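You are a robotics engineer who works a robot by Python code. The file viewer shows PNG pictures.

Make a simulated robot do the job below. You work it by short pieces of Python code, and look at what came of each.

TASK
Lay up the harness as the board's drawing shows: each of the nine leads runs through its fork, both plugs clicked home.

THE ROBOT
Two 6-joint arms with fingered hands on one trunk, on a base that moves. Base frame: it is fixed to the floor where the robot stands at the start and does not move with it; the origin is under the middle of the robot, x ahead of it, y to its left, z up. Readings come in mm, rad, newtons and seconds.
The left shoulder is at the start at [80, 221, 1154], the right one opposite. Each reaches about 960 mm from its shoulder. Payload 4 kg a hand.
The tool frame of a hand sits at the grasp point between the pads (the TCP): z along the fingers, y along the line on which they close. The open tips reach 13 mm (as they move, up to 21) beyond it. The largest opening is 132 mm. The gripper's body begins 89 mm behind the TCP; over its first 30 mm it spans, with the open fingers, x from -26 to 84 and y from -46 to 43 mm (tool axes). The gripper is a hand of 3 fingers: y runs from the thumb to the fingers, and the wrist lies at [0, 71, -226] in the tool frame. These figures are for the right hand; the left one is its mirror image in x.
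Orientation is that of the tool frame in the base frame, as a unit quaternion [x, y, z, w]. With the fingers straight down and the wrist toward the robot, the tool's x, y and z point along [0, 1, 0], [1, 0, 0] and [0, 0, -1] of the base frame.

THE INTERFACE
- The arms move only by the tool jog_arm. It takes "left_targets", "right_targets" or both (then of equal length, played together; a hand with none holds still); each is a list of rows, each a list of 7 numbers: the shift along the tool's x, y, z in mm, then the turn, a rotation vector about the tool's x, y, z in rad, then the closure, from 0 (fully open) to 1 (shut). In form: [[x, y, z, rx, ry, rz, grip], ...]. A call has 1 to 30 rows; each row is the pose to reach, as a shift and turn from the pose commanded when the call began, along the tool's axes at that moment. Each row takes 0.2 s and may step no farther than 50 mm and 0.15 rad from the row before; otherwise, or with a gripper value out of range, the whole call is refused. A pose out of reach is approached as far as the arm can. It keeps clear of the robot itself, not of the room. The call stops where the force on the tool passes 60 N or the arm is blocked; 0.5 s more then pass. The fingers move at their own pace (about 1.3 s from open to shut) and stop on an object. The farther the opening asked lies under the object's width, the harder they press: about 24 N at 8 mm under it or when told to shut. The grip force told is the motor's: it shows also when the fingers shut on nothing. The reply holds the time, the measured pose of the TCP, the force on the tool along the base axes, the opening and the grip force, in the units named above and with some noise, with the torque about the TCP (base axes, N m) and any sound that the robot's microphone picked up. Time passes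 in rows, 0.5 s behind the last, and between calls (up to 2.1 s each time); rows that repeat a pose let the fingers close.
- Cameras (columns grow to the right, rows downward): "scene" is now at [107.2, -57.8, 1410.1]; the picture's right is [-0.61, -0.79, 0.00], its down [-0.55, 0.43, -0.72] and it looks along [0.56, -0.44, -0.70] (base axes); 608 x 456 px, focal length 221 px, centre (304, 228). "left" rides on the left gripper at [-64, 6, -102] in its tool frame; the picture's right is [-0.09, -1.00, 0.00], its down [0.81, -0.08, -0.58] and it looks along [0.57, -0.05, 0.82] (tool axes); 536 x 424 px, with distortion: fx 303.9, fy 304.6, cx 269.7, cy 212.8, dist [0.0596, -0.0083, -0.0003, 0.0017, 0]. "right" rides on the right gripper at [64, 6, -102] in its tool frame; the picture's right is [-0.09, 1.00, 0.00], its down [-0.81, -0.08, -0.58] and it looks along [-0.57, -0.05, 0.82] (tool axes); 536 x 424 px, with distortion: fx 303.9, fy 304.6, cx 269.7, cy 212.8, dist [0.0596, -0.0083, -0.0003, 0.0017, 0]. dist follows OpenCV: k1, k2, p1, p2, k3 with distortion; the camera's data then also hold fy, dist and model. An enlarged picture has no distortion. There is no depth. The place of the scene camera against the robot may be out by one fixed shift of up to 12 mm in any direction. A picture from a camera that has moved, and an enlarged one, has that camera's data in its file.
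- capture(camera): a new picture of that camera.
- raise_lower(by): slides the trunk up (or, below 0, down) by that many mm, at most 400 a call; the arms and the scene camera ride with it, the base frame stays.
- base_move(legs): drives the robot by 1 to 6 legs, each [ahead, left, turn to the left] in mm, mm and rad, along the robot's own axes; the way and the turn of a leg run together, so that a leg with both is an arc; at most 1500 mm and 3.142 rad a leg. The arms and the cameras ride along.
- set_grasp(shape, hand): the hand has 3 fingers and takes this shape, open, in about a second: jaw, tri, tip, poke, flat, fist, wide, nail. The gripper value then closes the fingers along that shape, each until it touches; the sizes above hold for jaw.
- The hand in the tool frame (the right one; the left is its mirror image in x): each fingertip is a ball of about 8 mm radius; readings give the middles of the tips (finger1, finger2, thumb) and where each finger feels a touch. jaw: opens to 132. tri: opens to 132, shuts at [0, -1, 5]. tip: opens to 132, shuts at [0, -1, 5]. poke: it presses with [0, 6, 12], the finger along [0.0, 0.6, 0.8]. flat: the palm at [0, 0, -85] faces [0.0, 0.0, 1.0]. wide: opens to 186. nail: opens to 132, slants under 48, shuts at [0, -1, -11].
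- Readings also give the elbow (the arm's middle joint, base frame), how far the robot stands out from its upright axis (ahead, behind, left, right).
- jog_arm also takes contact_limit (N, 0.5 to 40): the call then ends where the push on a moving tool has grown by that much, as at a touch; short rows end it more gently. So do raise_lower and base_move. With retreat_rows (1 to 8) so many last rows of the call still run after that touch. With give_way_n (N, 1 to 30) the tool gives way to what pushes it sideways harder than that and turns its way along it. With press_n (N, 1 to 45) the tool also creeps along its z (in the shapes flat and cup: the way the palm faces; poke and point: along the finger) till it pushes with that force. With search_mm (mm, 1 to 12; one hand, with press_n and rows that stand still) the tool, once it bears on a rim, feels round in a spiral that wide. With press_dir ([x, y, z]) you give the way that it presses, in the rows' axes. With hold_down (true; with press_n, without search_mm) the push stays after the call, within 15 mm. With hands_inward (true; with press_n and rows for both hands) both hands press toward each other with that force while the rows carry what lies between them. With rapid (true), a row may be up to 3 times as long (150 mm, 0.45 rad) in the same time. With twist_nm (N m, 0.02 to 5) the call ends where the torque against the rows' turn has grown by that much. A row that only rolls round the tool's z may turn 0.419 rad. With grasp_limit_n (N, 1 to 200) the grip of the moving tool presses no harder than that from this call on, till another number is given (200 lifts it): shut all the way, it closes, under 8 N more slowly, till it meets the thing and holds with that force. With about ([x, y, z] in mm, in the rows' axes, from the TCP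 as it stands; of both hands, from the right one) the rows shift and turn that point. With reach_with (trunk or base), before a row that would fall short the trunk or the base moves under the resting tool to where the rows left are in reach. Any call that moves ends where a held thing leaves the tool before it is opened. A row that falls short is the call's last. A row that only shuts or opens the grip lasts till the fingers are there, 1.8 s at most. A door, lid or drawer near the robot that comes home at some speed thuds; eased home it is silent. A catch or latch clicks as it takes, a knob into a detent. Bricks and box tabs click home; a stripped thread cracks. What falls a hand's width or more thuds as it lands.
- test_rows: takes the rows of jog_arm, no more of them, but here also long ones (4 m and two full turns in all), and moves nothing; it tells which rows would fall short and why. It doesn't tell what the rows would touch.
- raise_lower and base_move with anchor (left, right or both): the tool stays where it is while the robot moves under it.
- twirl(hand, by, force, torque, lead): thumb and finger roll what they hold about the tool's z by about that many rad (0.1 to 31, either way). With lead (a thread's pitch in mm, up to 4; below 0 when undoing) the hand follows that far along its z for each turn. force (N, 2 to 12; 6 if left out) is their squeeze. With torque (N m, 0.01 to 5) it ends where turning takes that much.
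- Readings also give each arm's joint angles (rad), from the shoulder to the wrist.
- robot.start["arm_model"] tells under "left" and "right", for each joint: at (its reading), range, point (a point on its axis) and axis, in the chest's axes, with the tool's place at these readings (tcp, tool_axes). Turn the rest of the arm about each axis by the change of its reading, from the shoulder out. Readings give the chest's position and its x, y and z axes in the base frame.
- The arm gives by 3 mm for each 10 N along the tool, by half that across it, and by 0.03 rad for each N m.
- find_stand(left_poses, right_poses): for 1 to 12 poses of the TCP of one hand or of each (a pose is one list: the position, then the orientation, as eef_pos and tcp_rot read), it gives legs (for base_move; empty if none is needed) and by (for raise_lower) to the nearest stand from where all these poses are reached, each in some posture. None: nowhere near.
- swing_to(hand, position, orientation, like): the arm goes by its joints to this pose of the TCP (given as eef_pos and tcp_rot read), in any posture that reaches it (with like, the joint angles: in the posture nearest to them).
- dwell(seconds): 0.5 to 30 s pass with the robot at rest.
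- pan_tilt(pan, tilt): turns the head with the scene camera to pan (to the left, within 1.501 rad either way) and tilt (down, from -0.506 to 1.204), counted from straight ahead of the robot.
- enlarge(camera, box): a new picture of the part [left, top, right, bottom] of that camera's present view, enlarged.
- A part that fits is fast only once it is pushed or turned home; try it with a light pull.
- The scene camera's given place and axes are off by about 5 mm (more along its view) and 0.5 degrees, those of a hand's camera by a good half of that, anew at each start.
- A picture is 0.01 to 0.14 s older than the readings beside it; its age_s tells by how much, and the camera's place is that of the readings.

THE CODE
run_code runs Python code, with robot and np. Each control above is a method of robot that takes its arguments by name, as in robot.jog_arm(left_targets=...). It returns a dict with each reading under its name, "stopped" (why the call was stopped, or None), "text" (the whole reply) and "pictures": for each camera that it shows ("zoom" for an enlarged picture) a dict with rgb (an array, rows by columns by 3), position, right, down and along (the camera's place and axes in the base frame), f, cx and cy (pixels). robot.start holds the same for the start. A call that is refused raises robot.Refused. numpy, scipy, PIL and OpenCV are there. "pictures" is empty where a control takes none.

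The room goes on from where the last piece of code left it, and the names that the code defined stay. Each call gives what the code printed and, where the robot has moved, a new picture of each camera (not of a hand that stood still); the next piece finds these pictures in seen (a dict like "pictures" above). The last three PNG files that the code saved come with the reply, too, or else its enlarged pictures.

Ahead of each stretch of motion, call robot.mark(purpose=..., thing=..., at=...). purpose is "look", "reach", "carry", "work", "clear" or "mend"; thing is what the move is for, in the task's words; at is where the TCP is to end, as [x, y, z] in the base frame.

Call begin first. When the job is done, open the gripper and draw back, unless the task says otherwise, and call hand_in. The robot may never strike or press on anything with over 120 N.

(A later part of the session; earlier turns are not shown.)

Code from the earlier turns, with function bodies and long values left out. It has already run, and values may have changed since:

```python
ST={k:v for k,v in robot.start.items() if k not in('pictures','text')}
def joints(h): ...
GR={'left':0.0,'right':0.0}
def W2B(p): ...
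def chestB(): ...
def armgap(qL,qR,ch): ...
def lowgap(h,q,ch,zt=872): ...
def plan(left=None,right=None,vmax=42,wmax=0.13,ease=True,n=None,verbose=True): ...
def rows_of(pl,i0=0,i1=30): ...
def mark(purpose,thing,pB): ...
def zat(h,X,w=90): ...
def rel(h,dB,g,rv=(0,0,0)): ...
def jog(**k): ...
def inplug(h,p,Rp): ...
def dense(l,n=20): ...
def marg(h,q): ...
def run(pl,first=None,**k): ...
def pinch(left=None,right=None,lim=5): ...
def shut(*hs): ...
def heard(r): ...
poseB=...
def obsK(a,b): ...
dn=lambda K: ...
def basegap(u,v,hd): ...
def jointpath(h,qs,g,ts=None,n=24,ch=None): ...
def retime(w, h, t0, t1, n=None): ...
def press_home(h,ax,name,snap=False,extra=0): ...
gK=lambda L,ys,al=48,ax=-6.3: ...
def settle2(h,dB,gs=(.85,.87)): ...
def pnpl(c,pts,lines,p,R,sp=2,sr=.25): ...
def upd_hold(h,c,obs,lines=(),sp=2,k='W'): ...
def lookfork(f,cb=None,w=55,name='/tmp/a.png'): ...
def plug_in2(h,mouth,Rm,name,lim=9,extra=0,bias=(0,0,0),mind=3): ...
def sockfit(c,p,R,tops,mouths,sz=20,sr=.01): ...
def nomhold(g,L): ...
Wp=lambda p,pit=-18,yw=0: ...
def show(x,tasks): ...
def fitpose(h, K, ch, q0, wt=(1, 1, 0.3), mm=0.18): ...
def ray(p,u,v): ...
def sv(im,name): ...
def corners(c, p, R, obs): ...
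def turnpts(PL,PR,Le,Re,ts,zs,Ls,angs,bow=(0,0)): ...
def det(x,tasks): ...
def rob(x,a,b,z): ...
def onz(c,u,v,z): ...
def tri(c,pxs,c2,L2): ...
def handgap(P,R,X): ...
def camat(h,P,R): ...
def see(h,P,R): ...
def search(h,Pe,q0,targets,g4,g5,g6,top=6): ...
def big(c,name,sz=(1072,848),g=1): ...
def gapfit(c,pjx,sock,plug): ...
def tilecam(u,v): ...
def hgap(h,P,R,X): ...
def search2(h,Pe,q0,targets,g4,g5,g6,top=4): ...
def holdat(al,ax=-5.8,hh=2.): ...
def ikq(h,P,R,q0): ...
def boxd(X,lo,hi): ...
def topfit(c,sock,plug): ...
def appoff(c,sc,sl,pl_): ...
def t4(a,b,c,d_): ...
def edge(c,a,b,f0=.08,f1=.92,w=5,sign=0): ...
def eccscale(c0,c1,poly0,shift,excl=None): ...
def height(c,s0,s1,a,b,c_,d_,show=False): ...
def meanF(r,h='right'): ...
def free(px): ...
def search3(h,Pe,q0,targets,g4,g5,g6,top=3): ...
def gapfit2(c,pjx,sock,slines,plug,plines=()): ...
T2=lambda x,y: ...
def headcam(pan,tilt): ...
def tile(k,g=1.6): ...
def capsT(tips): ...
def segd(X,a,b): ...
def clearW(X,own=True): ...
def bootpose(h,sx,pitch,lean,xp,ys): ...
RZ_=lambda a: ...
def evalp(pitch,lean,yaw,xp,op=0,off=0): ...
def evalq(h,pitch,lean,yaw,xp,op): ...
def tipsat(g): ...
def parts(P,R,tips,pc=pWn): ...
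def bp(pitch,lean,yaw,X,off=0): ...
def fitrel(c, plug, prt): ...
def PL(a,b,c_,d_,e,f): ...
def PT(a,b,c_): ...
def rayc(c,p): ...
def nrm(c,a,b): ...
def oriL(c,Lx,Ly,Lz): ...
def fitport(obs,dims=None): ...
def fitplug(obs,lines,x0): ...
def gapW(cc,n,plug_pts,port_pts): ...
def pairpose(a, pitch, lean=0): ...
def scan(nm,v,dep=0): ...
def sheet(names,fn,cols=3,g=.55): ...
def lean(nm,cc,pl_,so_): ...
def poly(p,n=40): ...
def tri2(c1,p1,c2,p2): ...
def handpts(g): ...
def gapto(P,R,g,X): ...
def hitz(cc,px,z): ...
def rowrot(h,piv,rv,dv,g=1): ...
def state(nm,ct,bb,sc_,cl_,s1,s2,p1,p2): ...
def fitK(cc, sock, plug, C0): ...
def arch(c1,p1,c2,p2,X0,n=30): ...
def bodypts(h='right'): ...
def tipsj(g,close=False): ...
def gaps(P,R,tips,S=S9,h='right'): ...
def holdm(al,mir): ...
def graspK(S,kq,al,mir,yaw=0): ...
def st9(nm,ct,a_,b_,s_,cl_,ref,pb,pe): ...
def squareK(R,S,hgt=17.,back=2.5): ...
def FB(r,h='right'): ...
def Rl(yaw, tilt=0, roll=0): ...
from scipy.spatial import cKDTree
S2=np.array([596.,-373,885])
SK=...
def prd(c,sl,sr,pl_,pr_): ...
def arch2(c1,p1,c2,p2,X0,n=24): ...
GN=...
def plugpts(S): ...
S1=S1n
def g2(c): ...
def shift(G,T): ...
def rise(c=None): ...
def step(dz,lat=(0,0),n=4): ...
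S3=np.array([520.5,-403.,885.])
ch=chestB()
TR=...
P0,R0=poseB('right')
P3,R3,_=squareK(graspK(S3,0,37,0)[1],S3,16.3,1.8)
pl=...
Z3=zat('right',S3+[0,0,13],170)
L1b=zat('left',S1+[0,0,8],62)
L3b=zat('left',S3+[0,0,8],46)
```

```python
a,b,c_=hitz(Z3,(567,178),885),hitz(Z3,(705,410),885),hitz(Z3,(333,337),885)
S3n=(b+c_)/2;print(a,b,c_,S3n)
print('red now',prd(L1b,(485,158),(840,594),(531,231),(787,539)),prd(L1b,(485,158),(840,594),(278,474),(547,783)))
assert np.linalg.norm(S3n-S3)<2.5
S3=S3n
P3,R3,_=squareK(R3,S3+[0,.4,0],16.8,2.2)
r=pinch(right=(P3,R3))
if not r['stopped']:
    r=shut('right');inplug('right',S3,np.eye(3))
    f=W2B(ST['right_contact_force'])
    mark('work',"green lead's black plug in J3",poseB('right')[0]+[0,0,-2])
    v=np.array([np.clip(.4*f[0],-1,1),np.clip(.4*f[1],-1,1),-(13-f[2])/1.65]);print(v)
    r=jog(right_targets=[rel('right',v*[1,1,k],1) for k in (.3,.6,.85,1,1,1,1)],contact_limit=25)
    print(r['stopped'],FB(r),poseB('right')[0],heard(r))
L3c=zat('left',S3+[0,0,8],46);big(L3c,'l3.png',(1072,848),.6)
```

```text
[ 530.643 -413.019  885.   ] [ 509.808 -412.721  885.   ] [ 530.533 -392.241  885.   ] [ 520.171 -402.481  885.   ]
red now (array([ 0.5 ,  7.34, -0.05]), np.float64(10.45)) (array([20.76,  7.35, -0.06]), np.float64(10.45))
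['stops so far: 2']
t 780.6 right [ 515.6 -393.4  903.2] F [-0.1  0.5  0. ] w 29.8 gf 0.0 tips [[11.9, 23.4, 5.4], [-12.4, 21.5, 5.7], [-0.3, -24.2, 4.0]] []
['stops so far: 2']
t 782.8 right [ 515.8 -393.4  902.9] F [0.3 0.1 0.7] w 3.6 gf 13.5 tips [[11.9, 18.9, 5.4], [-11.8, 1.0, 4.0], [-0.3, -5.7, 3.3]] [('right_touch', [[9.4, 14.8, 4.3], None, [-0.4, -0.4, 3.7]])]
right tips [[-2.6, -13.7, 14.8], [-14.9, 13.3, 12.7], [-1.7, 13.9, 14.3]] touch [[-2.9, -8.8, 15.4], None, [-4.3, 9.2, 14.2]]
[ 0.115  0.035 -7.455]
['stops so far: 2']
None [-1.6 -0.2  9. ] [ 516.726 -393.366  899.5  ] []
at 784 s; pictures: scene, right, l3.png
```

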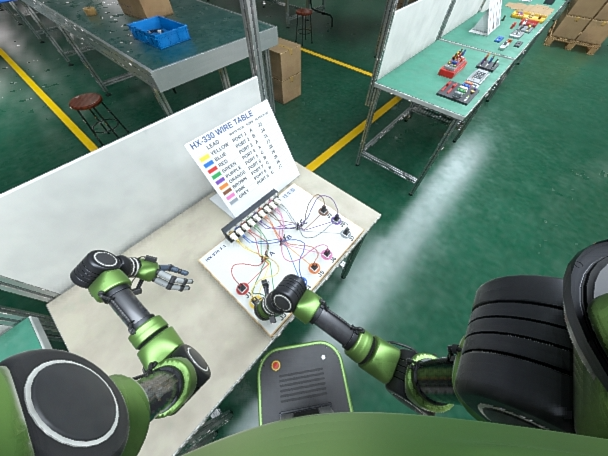

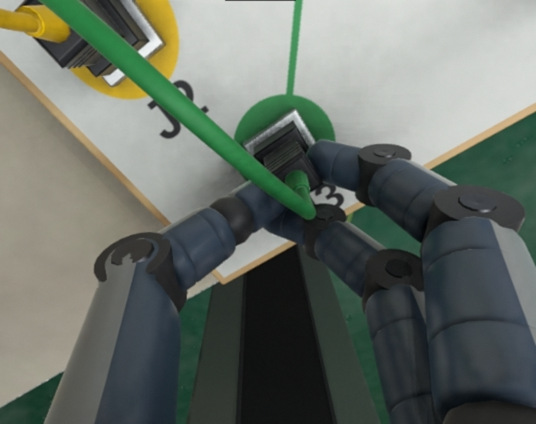

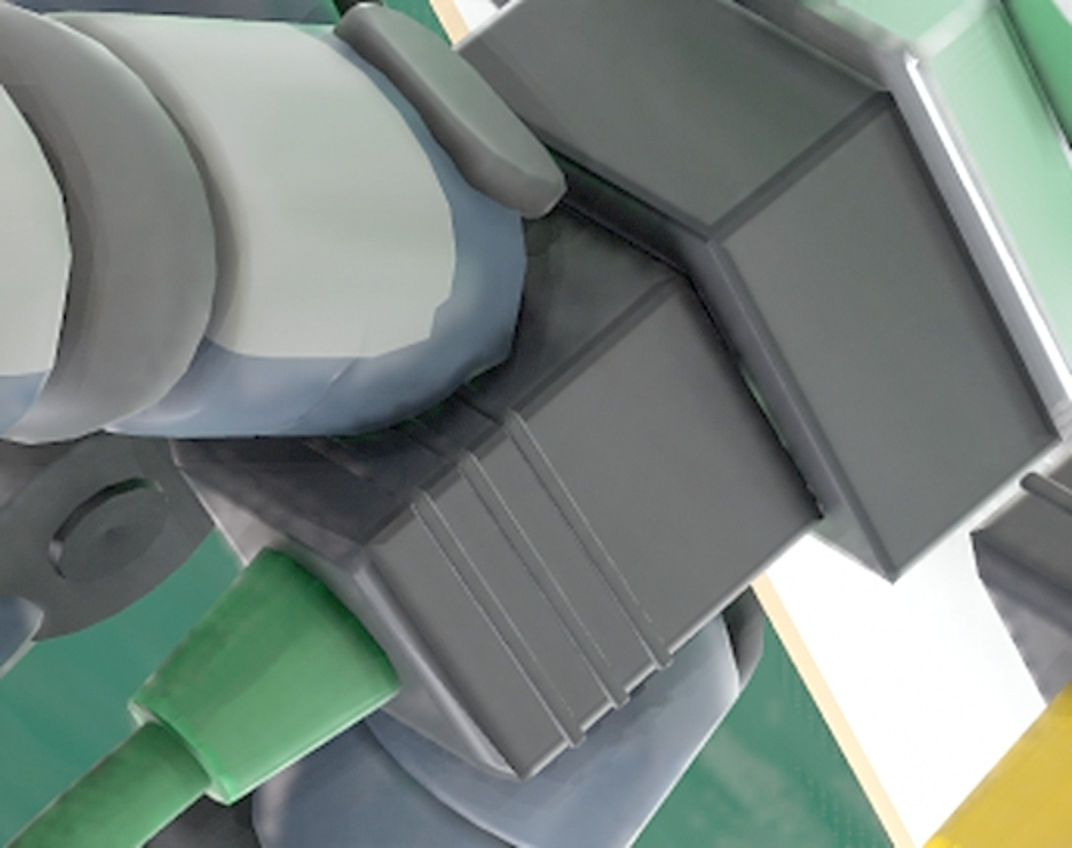

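```python
v=np.array([-.3,.4,-4.3])
r=jog(right_targets=[rel('right',v*k,1) for k in (.5,1,1,1,1,1)],contact_limit=15)
print(r['stopped'],FB(r),poseB('right')[0],heard(r));inplug('right',S3,np.eye(3))
L3d=zat('left',S3+[0,0,8],46);big(L3d,'l3.png',(1072,848),.6)
Z3=zat('right',S3+[0,0,13],170);big(Z3,'r1.png',(1072,848),.6)
```

```text
['stops so far: 2']
None [-2.3 -0.9 15.8] [ 517.645 -393.291  898.1  ] []
right tips [[-1.5, -14.2, 11.5], [-12.1, 15.1, 9.5], [-0.7, 12.8, 11.4]] touch [[-1.6, -8.4, 11.4], None, [-2.4, 9.2, 11.0]]
at 786 s; pictures: scene, l3.png, r1.png
```

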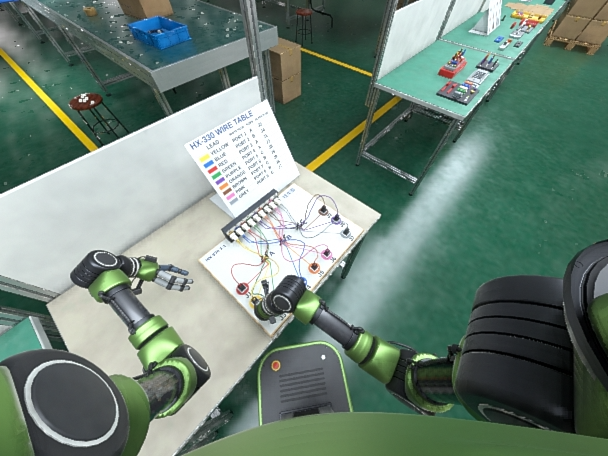

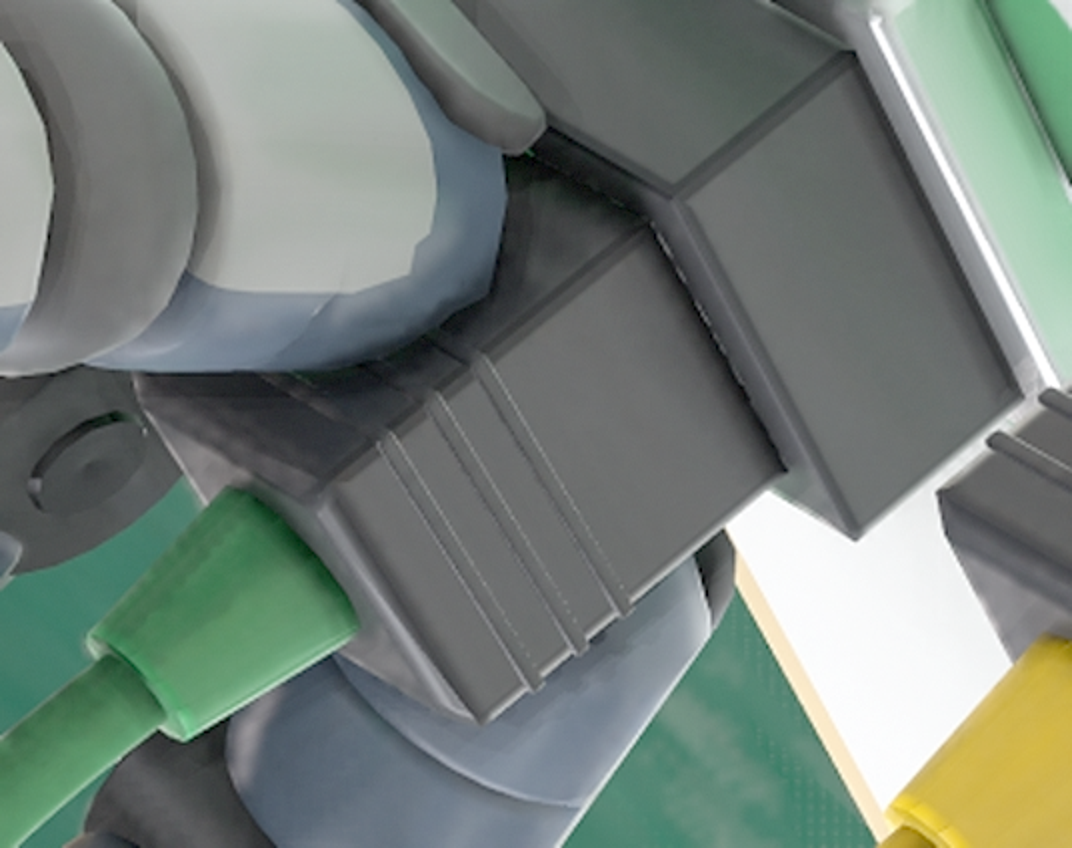

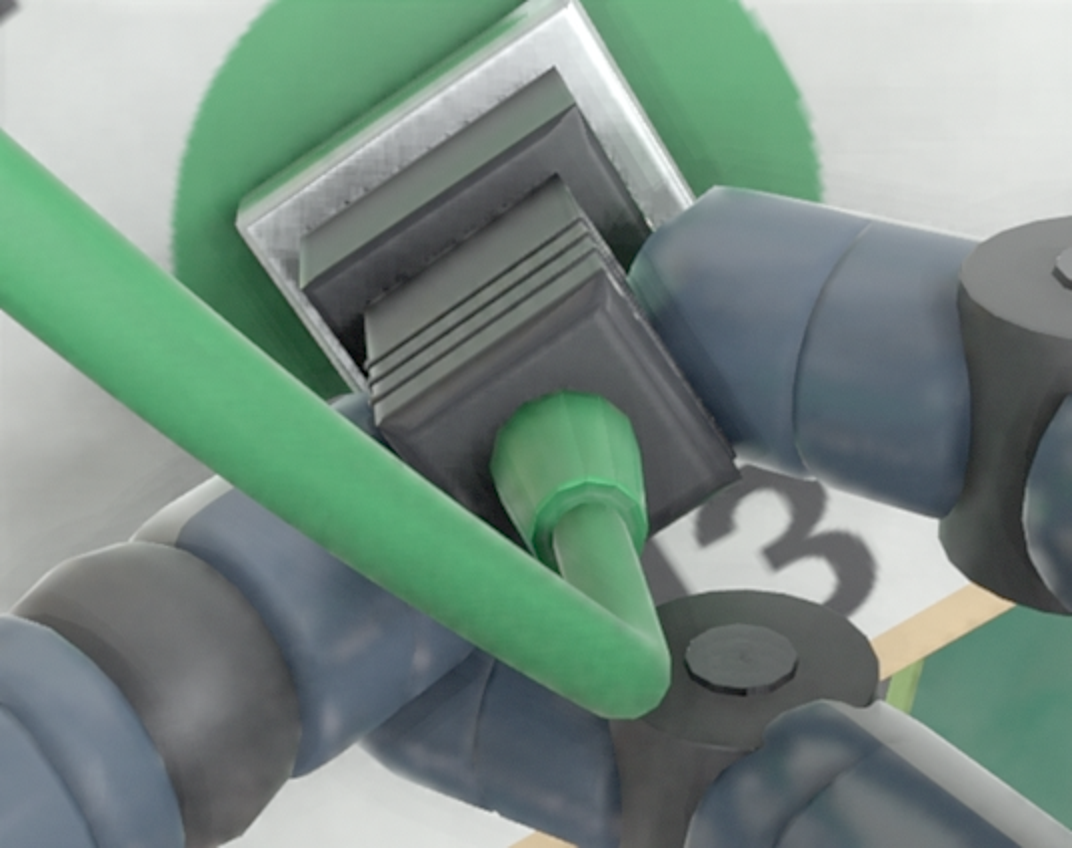

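```python
mark('work',"green lead's black plug in J3, light pull",poseB('right')[0]+[0,0,3])
v=np.array([-.5,-.5,10.6])
r=jog(right_targets=[rel('right',v*k,1) for k in (.3,.6,.85,1,1,1,1,1)])
print(FB(r),W2B(ST['right_contact_force']).round(1),poseB('right')[0],heard(r))
L3e=zat('left',S3+[0,0,8],46);big(L3e,'l3.png',(1072,848),.6)
```

```text
['stops so far: 2']
[ 0.8 -0.  -0. ] [-0.4 -0.5 -0.3] [ 516.235 -394.146  900.6  ] []
at 788 s; pictures: scene, right, l3.png
```

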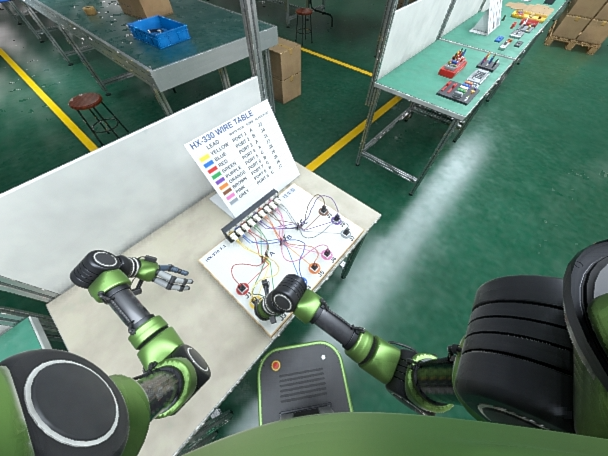

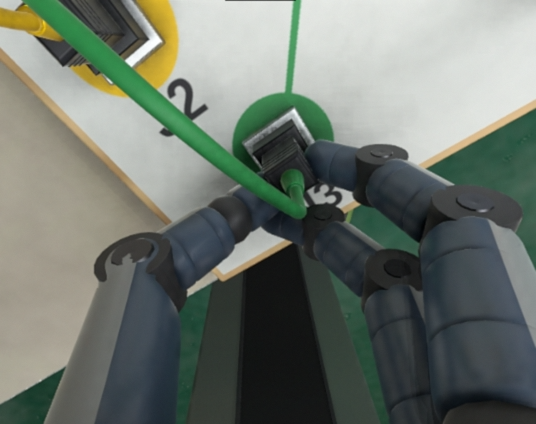

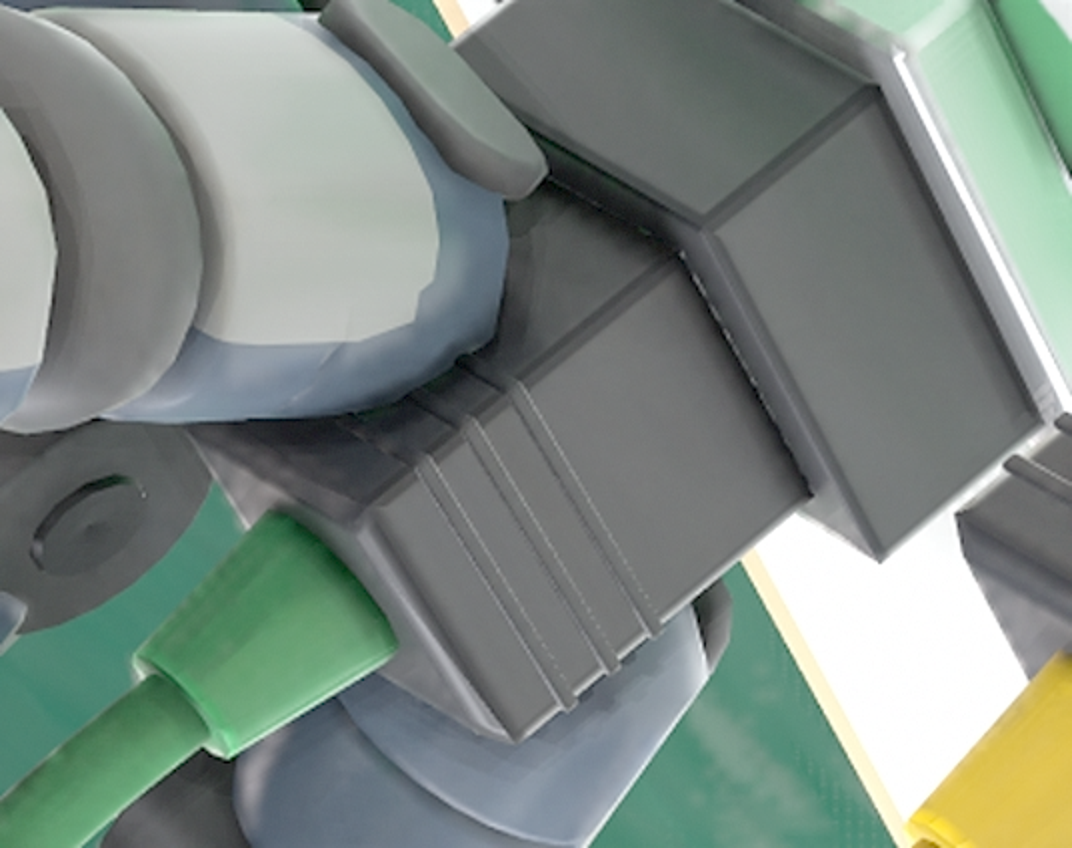

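```python
v=np.array([-.2,0,3.2])
r=jog(right_targets=[rel('right',v*k,1) for k in (.5,1,1,1,1,1,1)])
print(FB(r),W2B(ST['right_contact_force']).round(1),poseB('right')[0],heard(r))
L3f=zat('left',S3+[0,0,8],46);big(L3f,'l3.png',(1072,848),.6)
```

```text
['stops so far: 2']
[ 1.4 -1.  -2.1] [ 1.  -1.4 -1.9] [ 515.571 -392.677  903.1  ] []
at 790 s; pictures: scene, l3.png
```

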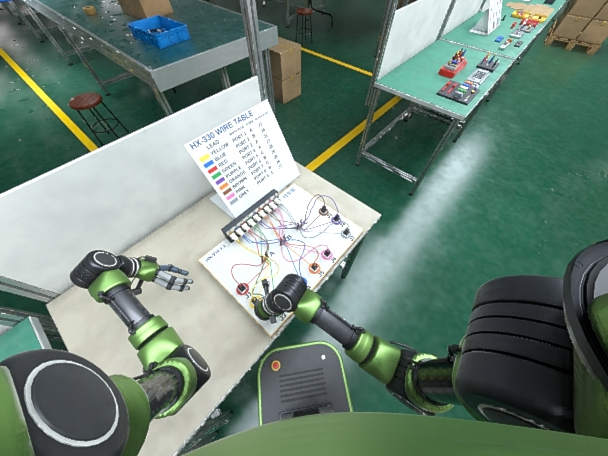

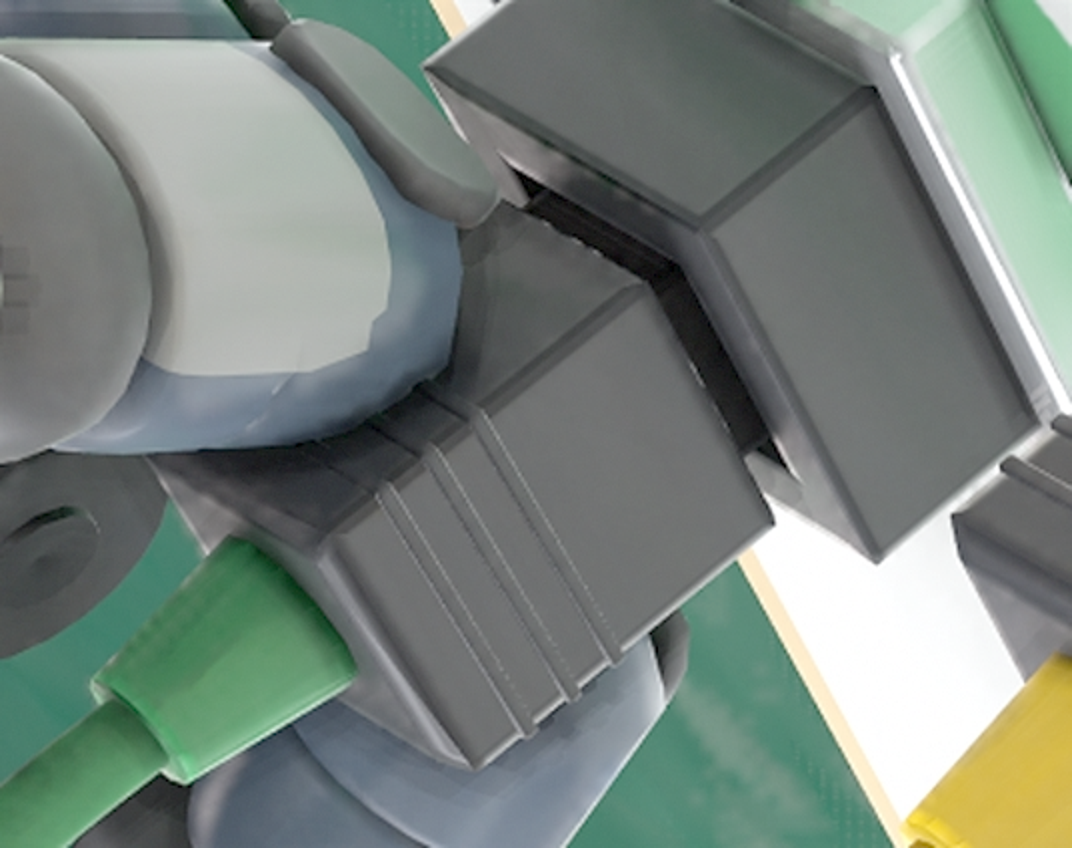

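```python
mark('mend',"green lead's black plug in J3",poseB('right')[0]+[0,0,5])
for i in range(3):
    v=np.array([.3 if i==0 else 0,-.2 if i==0 else 0,1.3])
    r=jog(right_targets=[rel('right',v,1)]*4)
    print(FB(r),W2B(ST['right_contact_force']).round(1),poseB('right')[0],heard(r))
    if heard(r): break
L3g=zat('left',S3+[0,0,10],52);big(L3g,'l3.png',(1072,848),.6)
```

```text
['stops so far: 2']
[ 1.3 -0.6 -2.1] [ 0.9 -0.3 -2.1] [ 515.764 -393.978  904.2  ] []
['heard: pop', 'stops so far: 2']
[ 0.3 -1.   0.2] [-0.1 -0.6  3.3] [ 515.714 -394.831  907.6  ] ['heard: pop']
at 792 s; pictures: scene, right, l3.png
```

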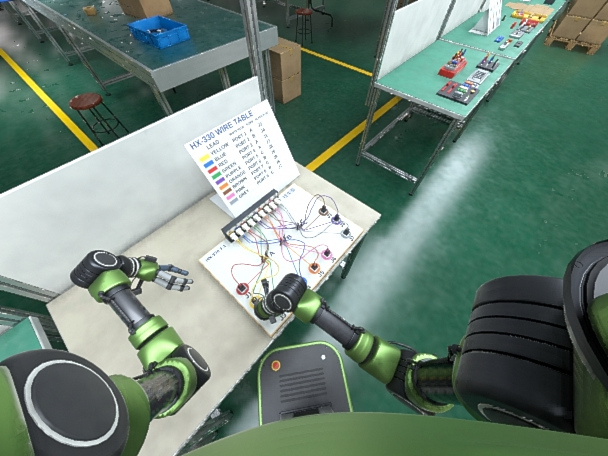

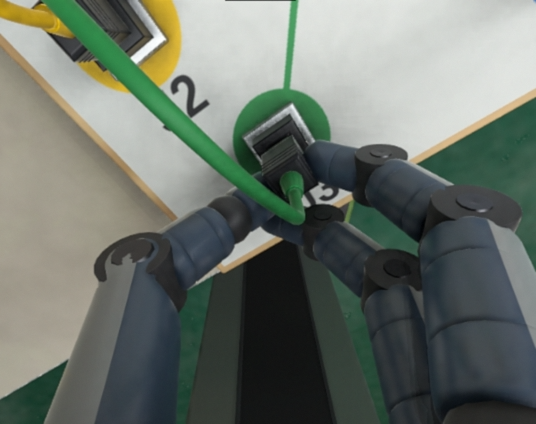

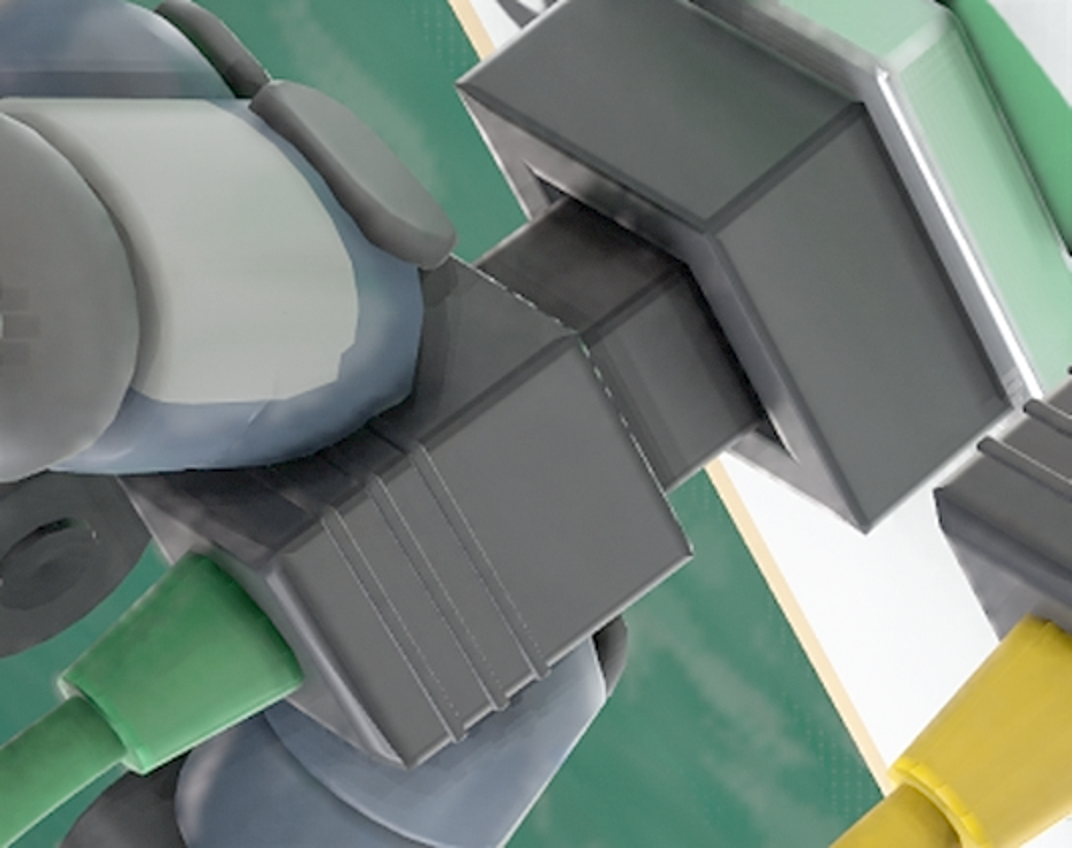

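```python
mark('work',"green lead's black plug in J3",poseB('right')[0]+[0,0,-8])
s=np.array([.5,-.3,0])
r=jog(right_targets=[rel('right',s+np.array([0,0,-z]),1) for z in (2,4.5,7,9.5,12,14,15.5,15.5,15.5)],contact_limit=20)
print(r['stopped'],poseB('right')[0],heard(r),W2B(ST['right_contact_force']))
L3h=zat('left',S3+[0,0,8],46);big(L3h,'l3.png',(1072,848),.6)
```

```text
['heard: snap', 'stops so far: 2']
None [ 515.726 -392.838  899.4  ] ['heard: snap'] [-2.338  0.114 15.3  ]
at 794 s; pictures: scene, right, l3.png
```

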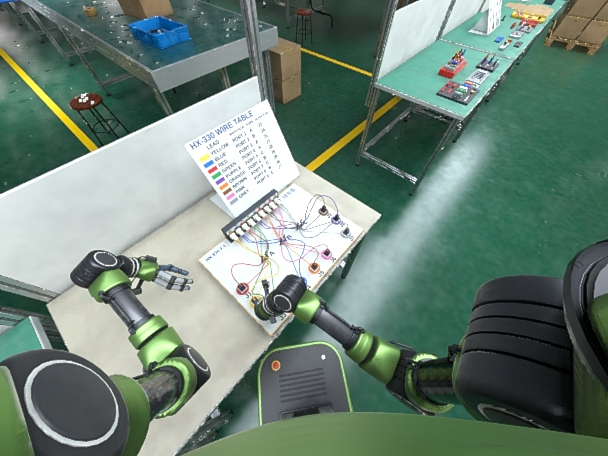

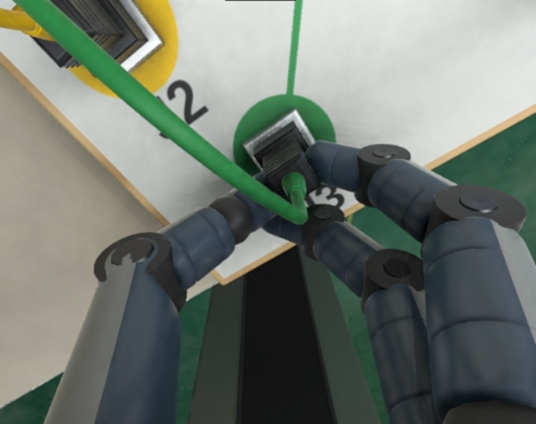

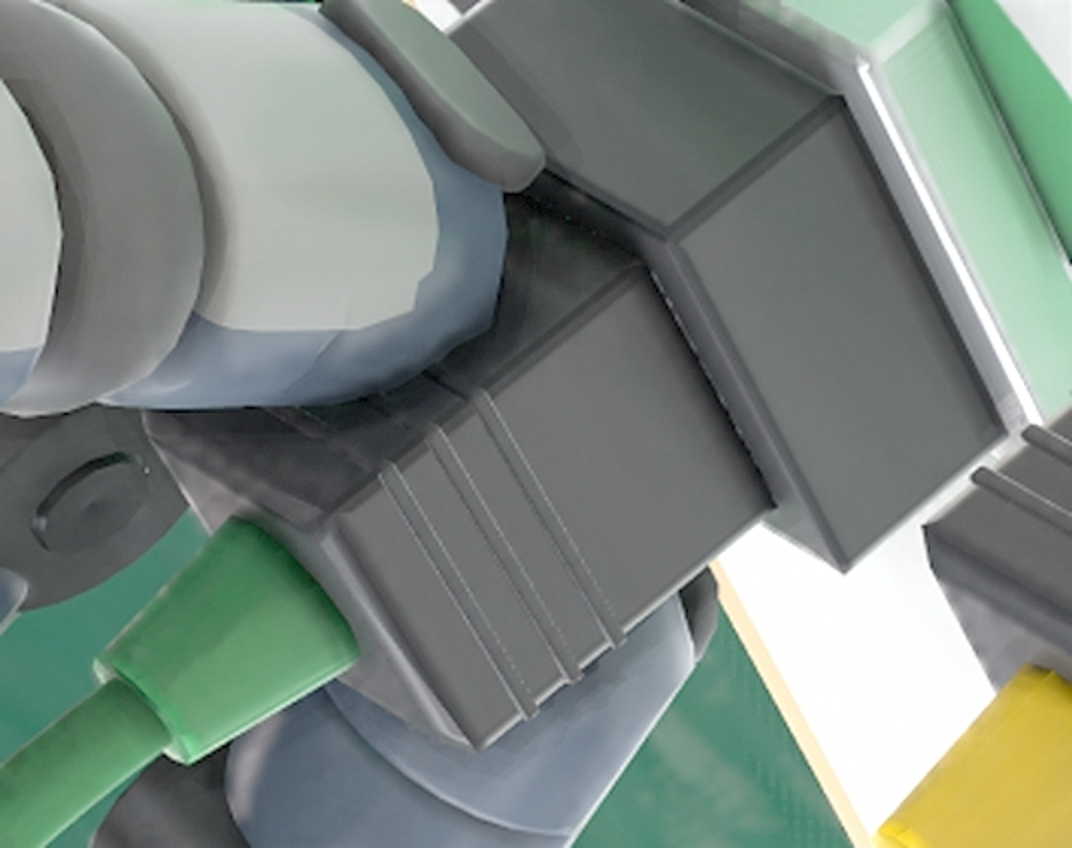

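```python
mark('work',"green lead's black plug in J3, light pull",poseB('right')[0]+[0,0,3])
v=np.array([-.5,0,12.6])
r=jog(right_targets=[rel('right',v*k,1) for k in (.3,.6,.85,1,1,1,1,1)])
print(FB(r),W2B(ST['right_contact_force']).round(1),poseB('right')[0],heard(r))
L3i=zat('left',S3+[0,0,8],46);big(L3i,'l3.png',(1072,848),.6)
```

```text
['stops so far: 2']
[ 1.  -0.4 -6.8] [ 1.5 -0.2 -7.8] [ 516.094 -393.352  901.4  ] []
at 796 s; pictures: scene, l3.png
```

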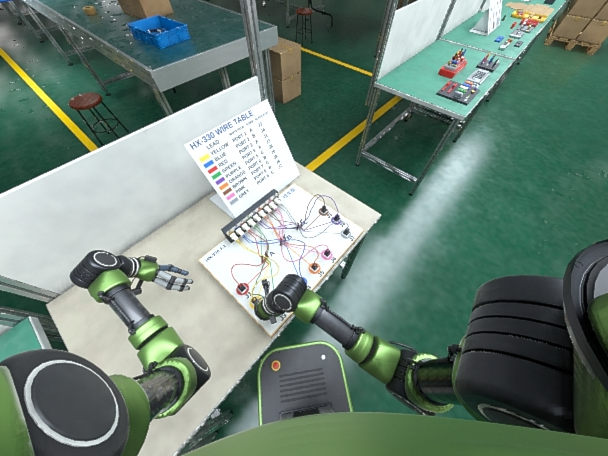

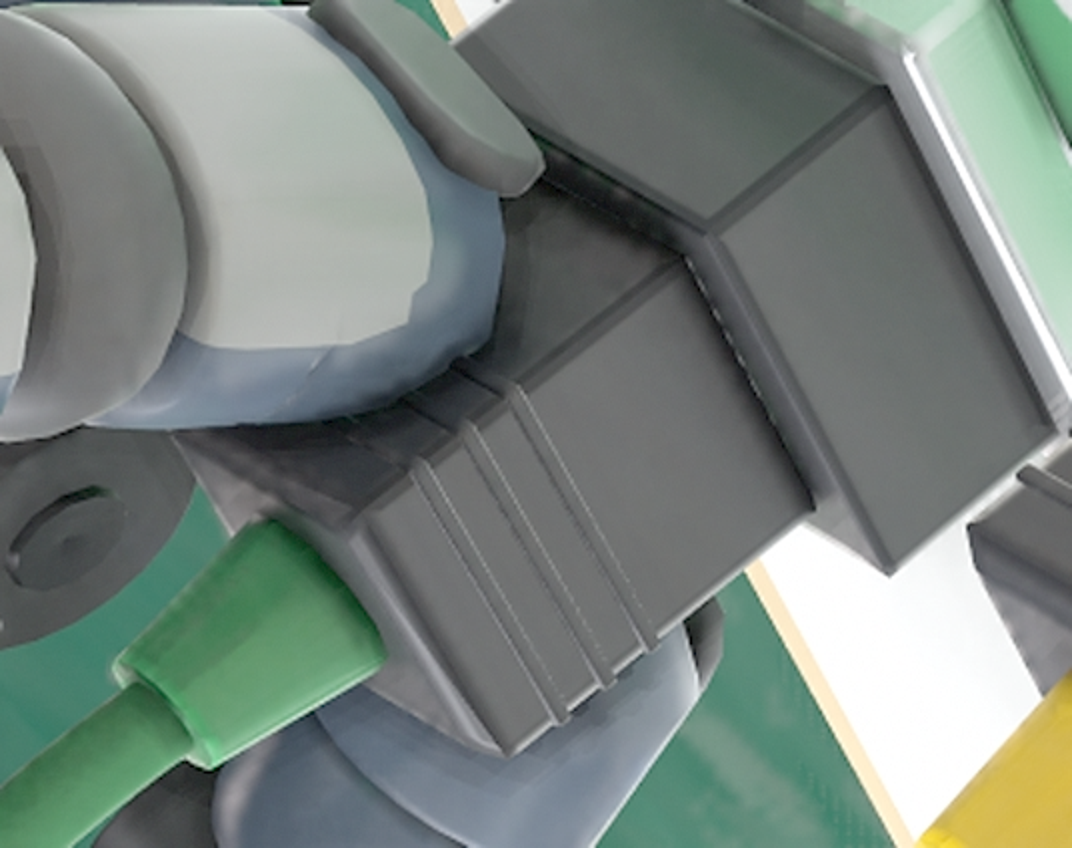

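```python
mark('work',"green lead's black plug in J3",poseB('right')[0]+[0,0,-1])
r=jog(right_targets=[rel('right',np.array([.5,0,-9.])*k,1) for k in(.4,.8,1,1)]+[rel('right',[.3,0,-5.3],1),rel('right',[.3,0,-5.],.78)])
print(poseB('right')[0],W2B(ST['right_contact_force']).round(1))
SC=zat('scene',np.array([600,-690,900.]),110);big(SC,'sc.png',(1216,912),.8)
CL=zat('left',np.array([560,-660,920.]),170);big(CL,'cl.png',(1072,848),.8)
```

```text
['stops so far: 2']
[ 515.76  -391.257  898.6  ] [-0.9 -0.4 -1.1]
at 799 s; pictures: scene, right, sc.png, cl.png
```

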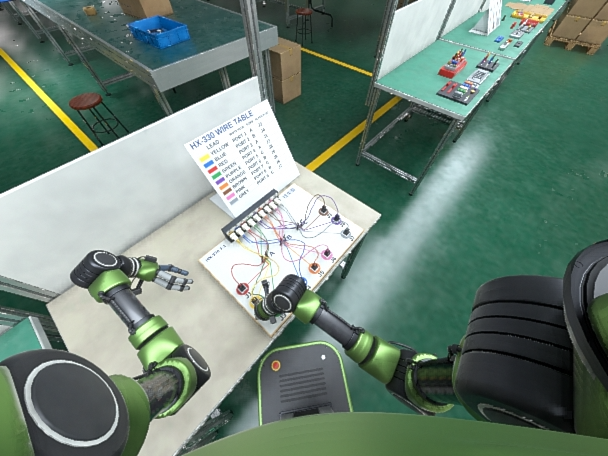

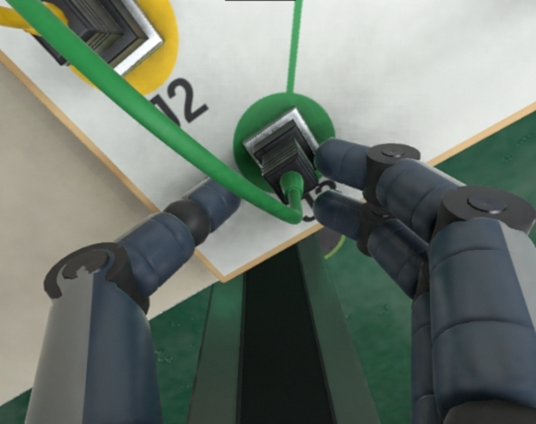

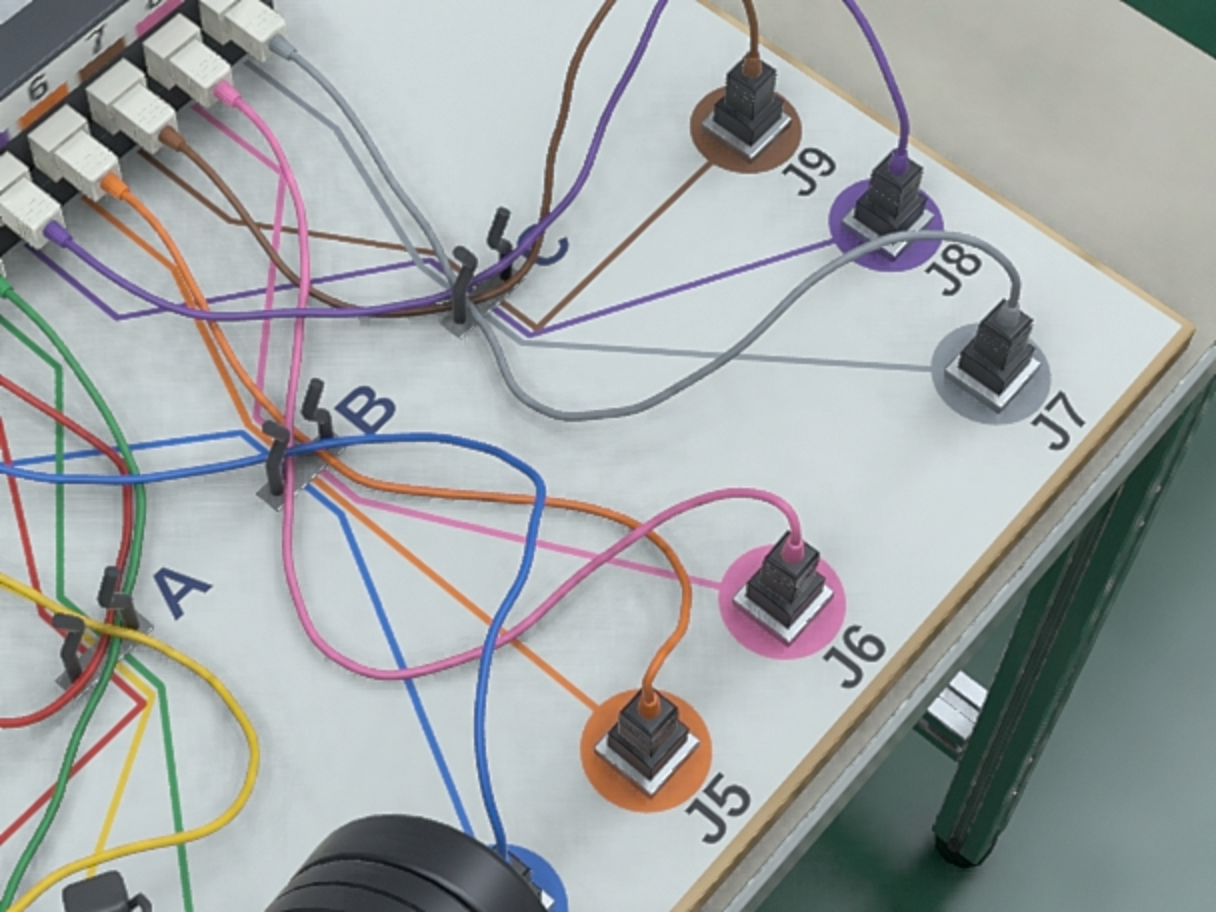

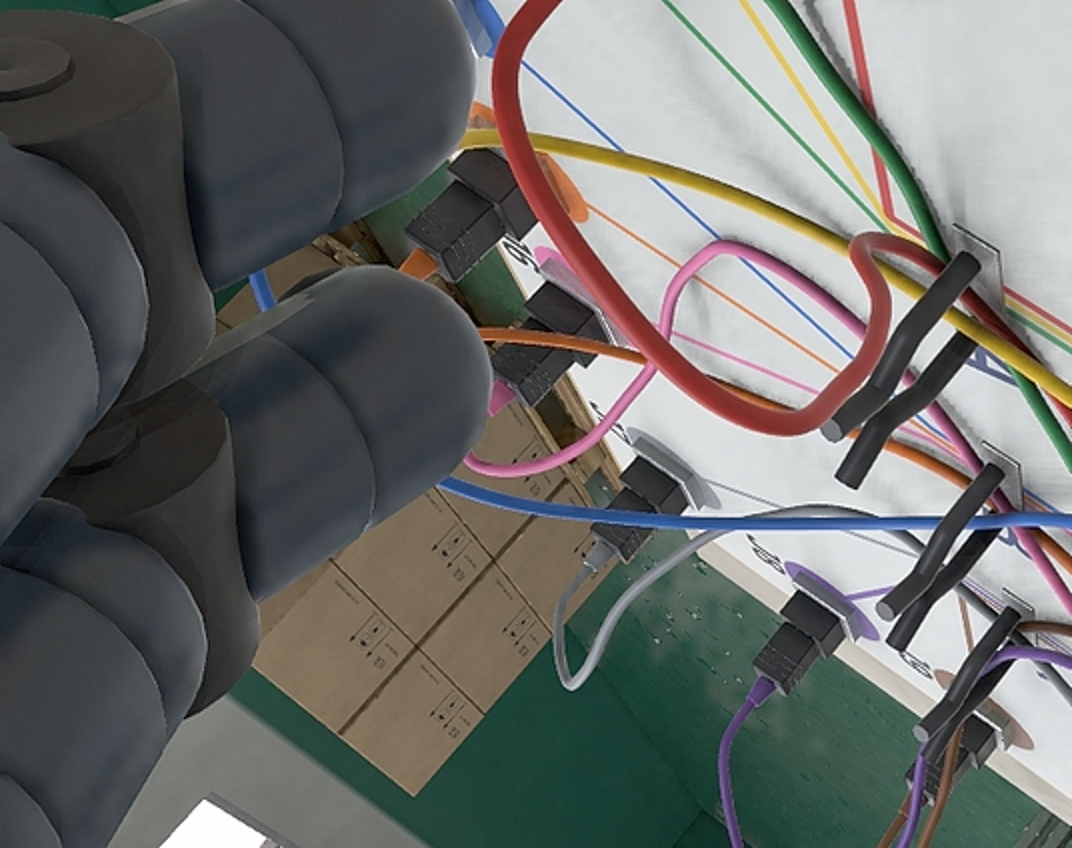

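```python
P0,R0=poseB('right');S4=SK[4].copy();P4,R4,_=squareK(graspK(S4,0,37,0)[1],S4,16.8,2.0)
pL,RL=poseB('left')
pl=plan(right=[(P0+[-1,-1,20],R0,.78),(P0+[-7,-3,58],R0,.78),(np.array([503.,-440,995]),R4,.78),(np.array([503.,-495,1003]),R4,.78),(P4+[-8,2,88],R4,.78)],vmax=36)
print([round(float(min(v for k,v in gaps(p_,R_,tipsj(g_),S3).items())),1) for p_,R_,g_ in zip(*pl['right'])])
N=len(pl['right'][0]);kw=rows_of(pl,0,N);kw['left_targets']=[[0,0,0,0,0,0,float(g)] for g in np.linspace(GR['left'],0,N+1)[1:]]
mark('reach',"blue lead's black plug in J4",P4)
r=jog(**kw)
print(poseB('right')[0])
CL=zat('left',np.array([560,-640,925.]),190);big(CL,'cl.png',(1072,848),.8)
CR=zat('right',np.array([560,-600,925.]),420);big(CR,'cr.png',(1072,848),.8)
L3j=zat('left',S3+[0,0,8],46);big(L3j,'l3.png',(1072,848),.6)
```

```text
right rows 8 ikerr 0.000 marg 0.24 dq 0.11 low 111 qend [-0.38 -0.15  2.18  0.63 -1.76  1.91]
armgap 143
[5.9, 14.9, 24.5, 37.8, 58.7, 77.2, 69.6, 65.9]
['stops so far: 2']
[ 507.093 -529.388  992.3  ]
at 801 s; pictures: scene, right, left, cl.png, cr.png, l3.png
```

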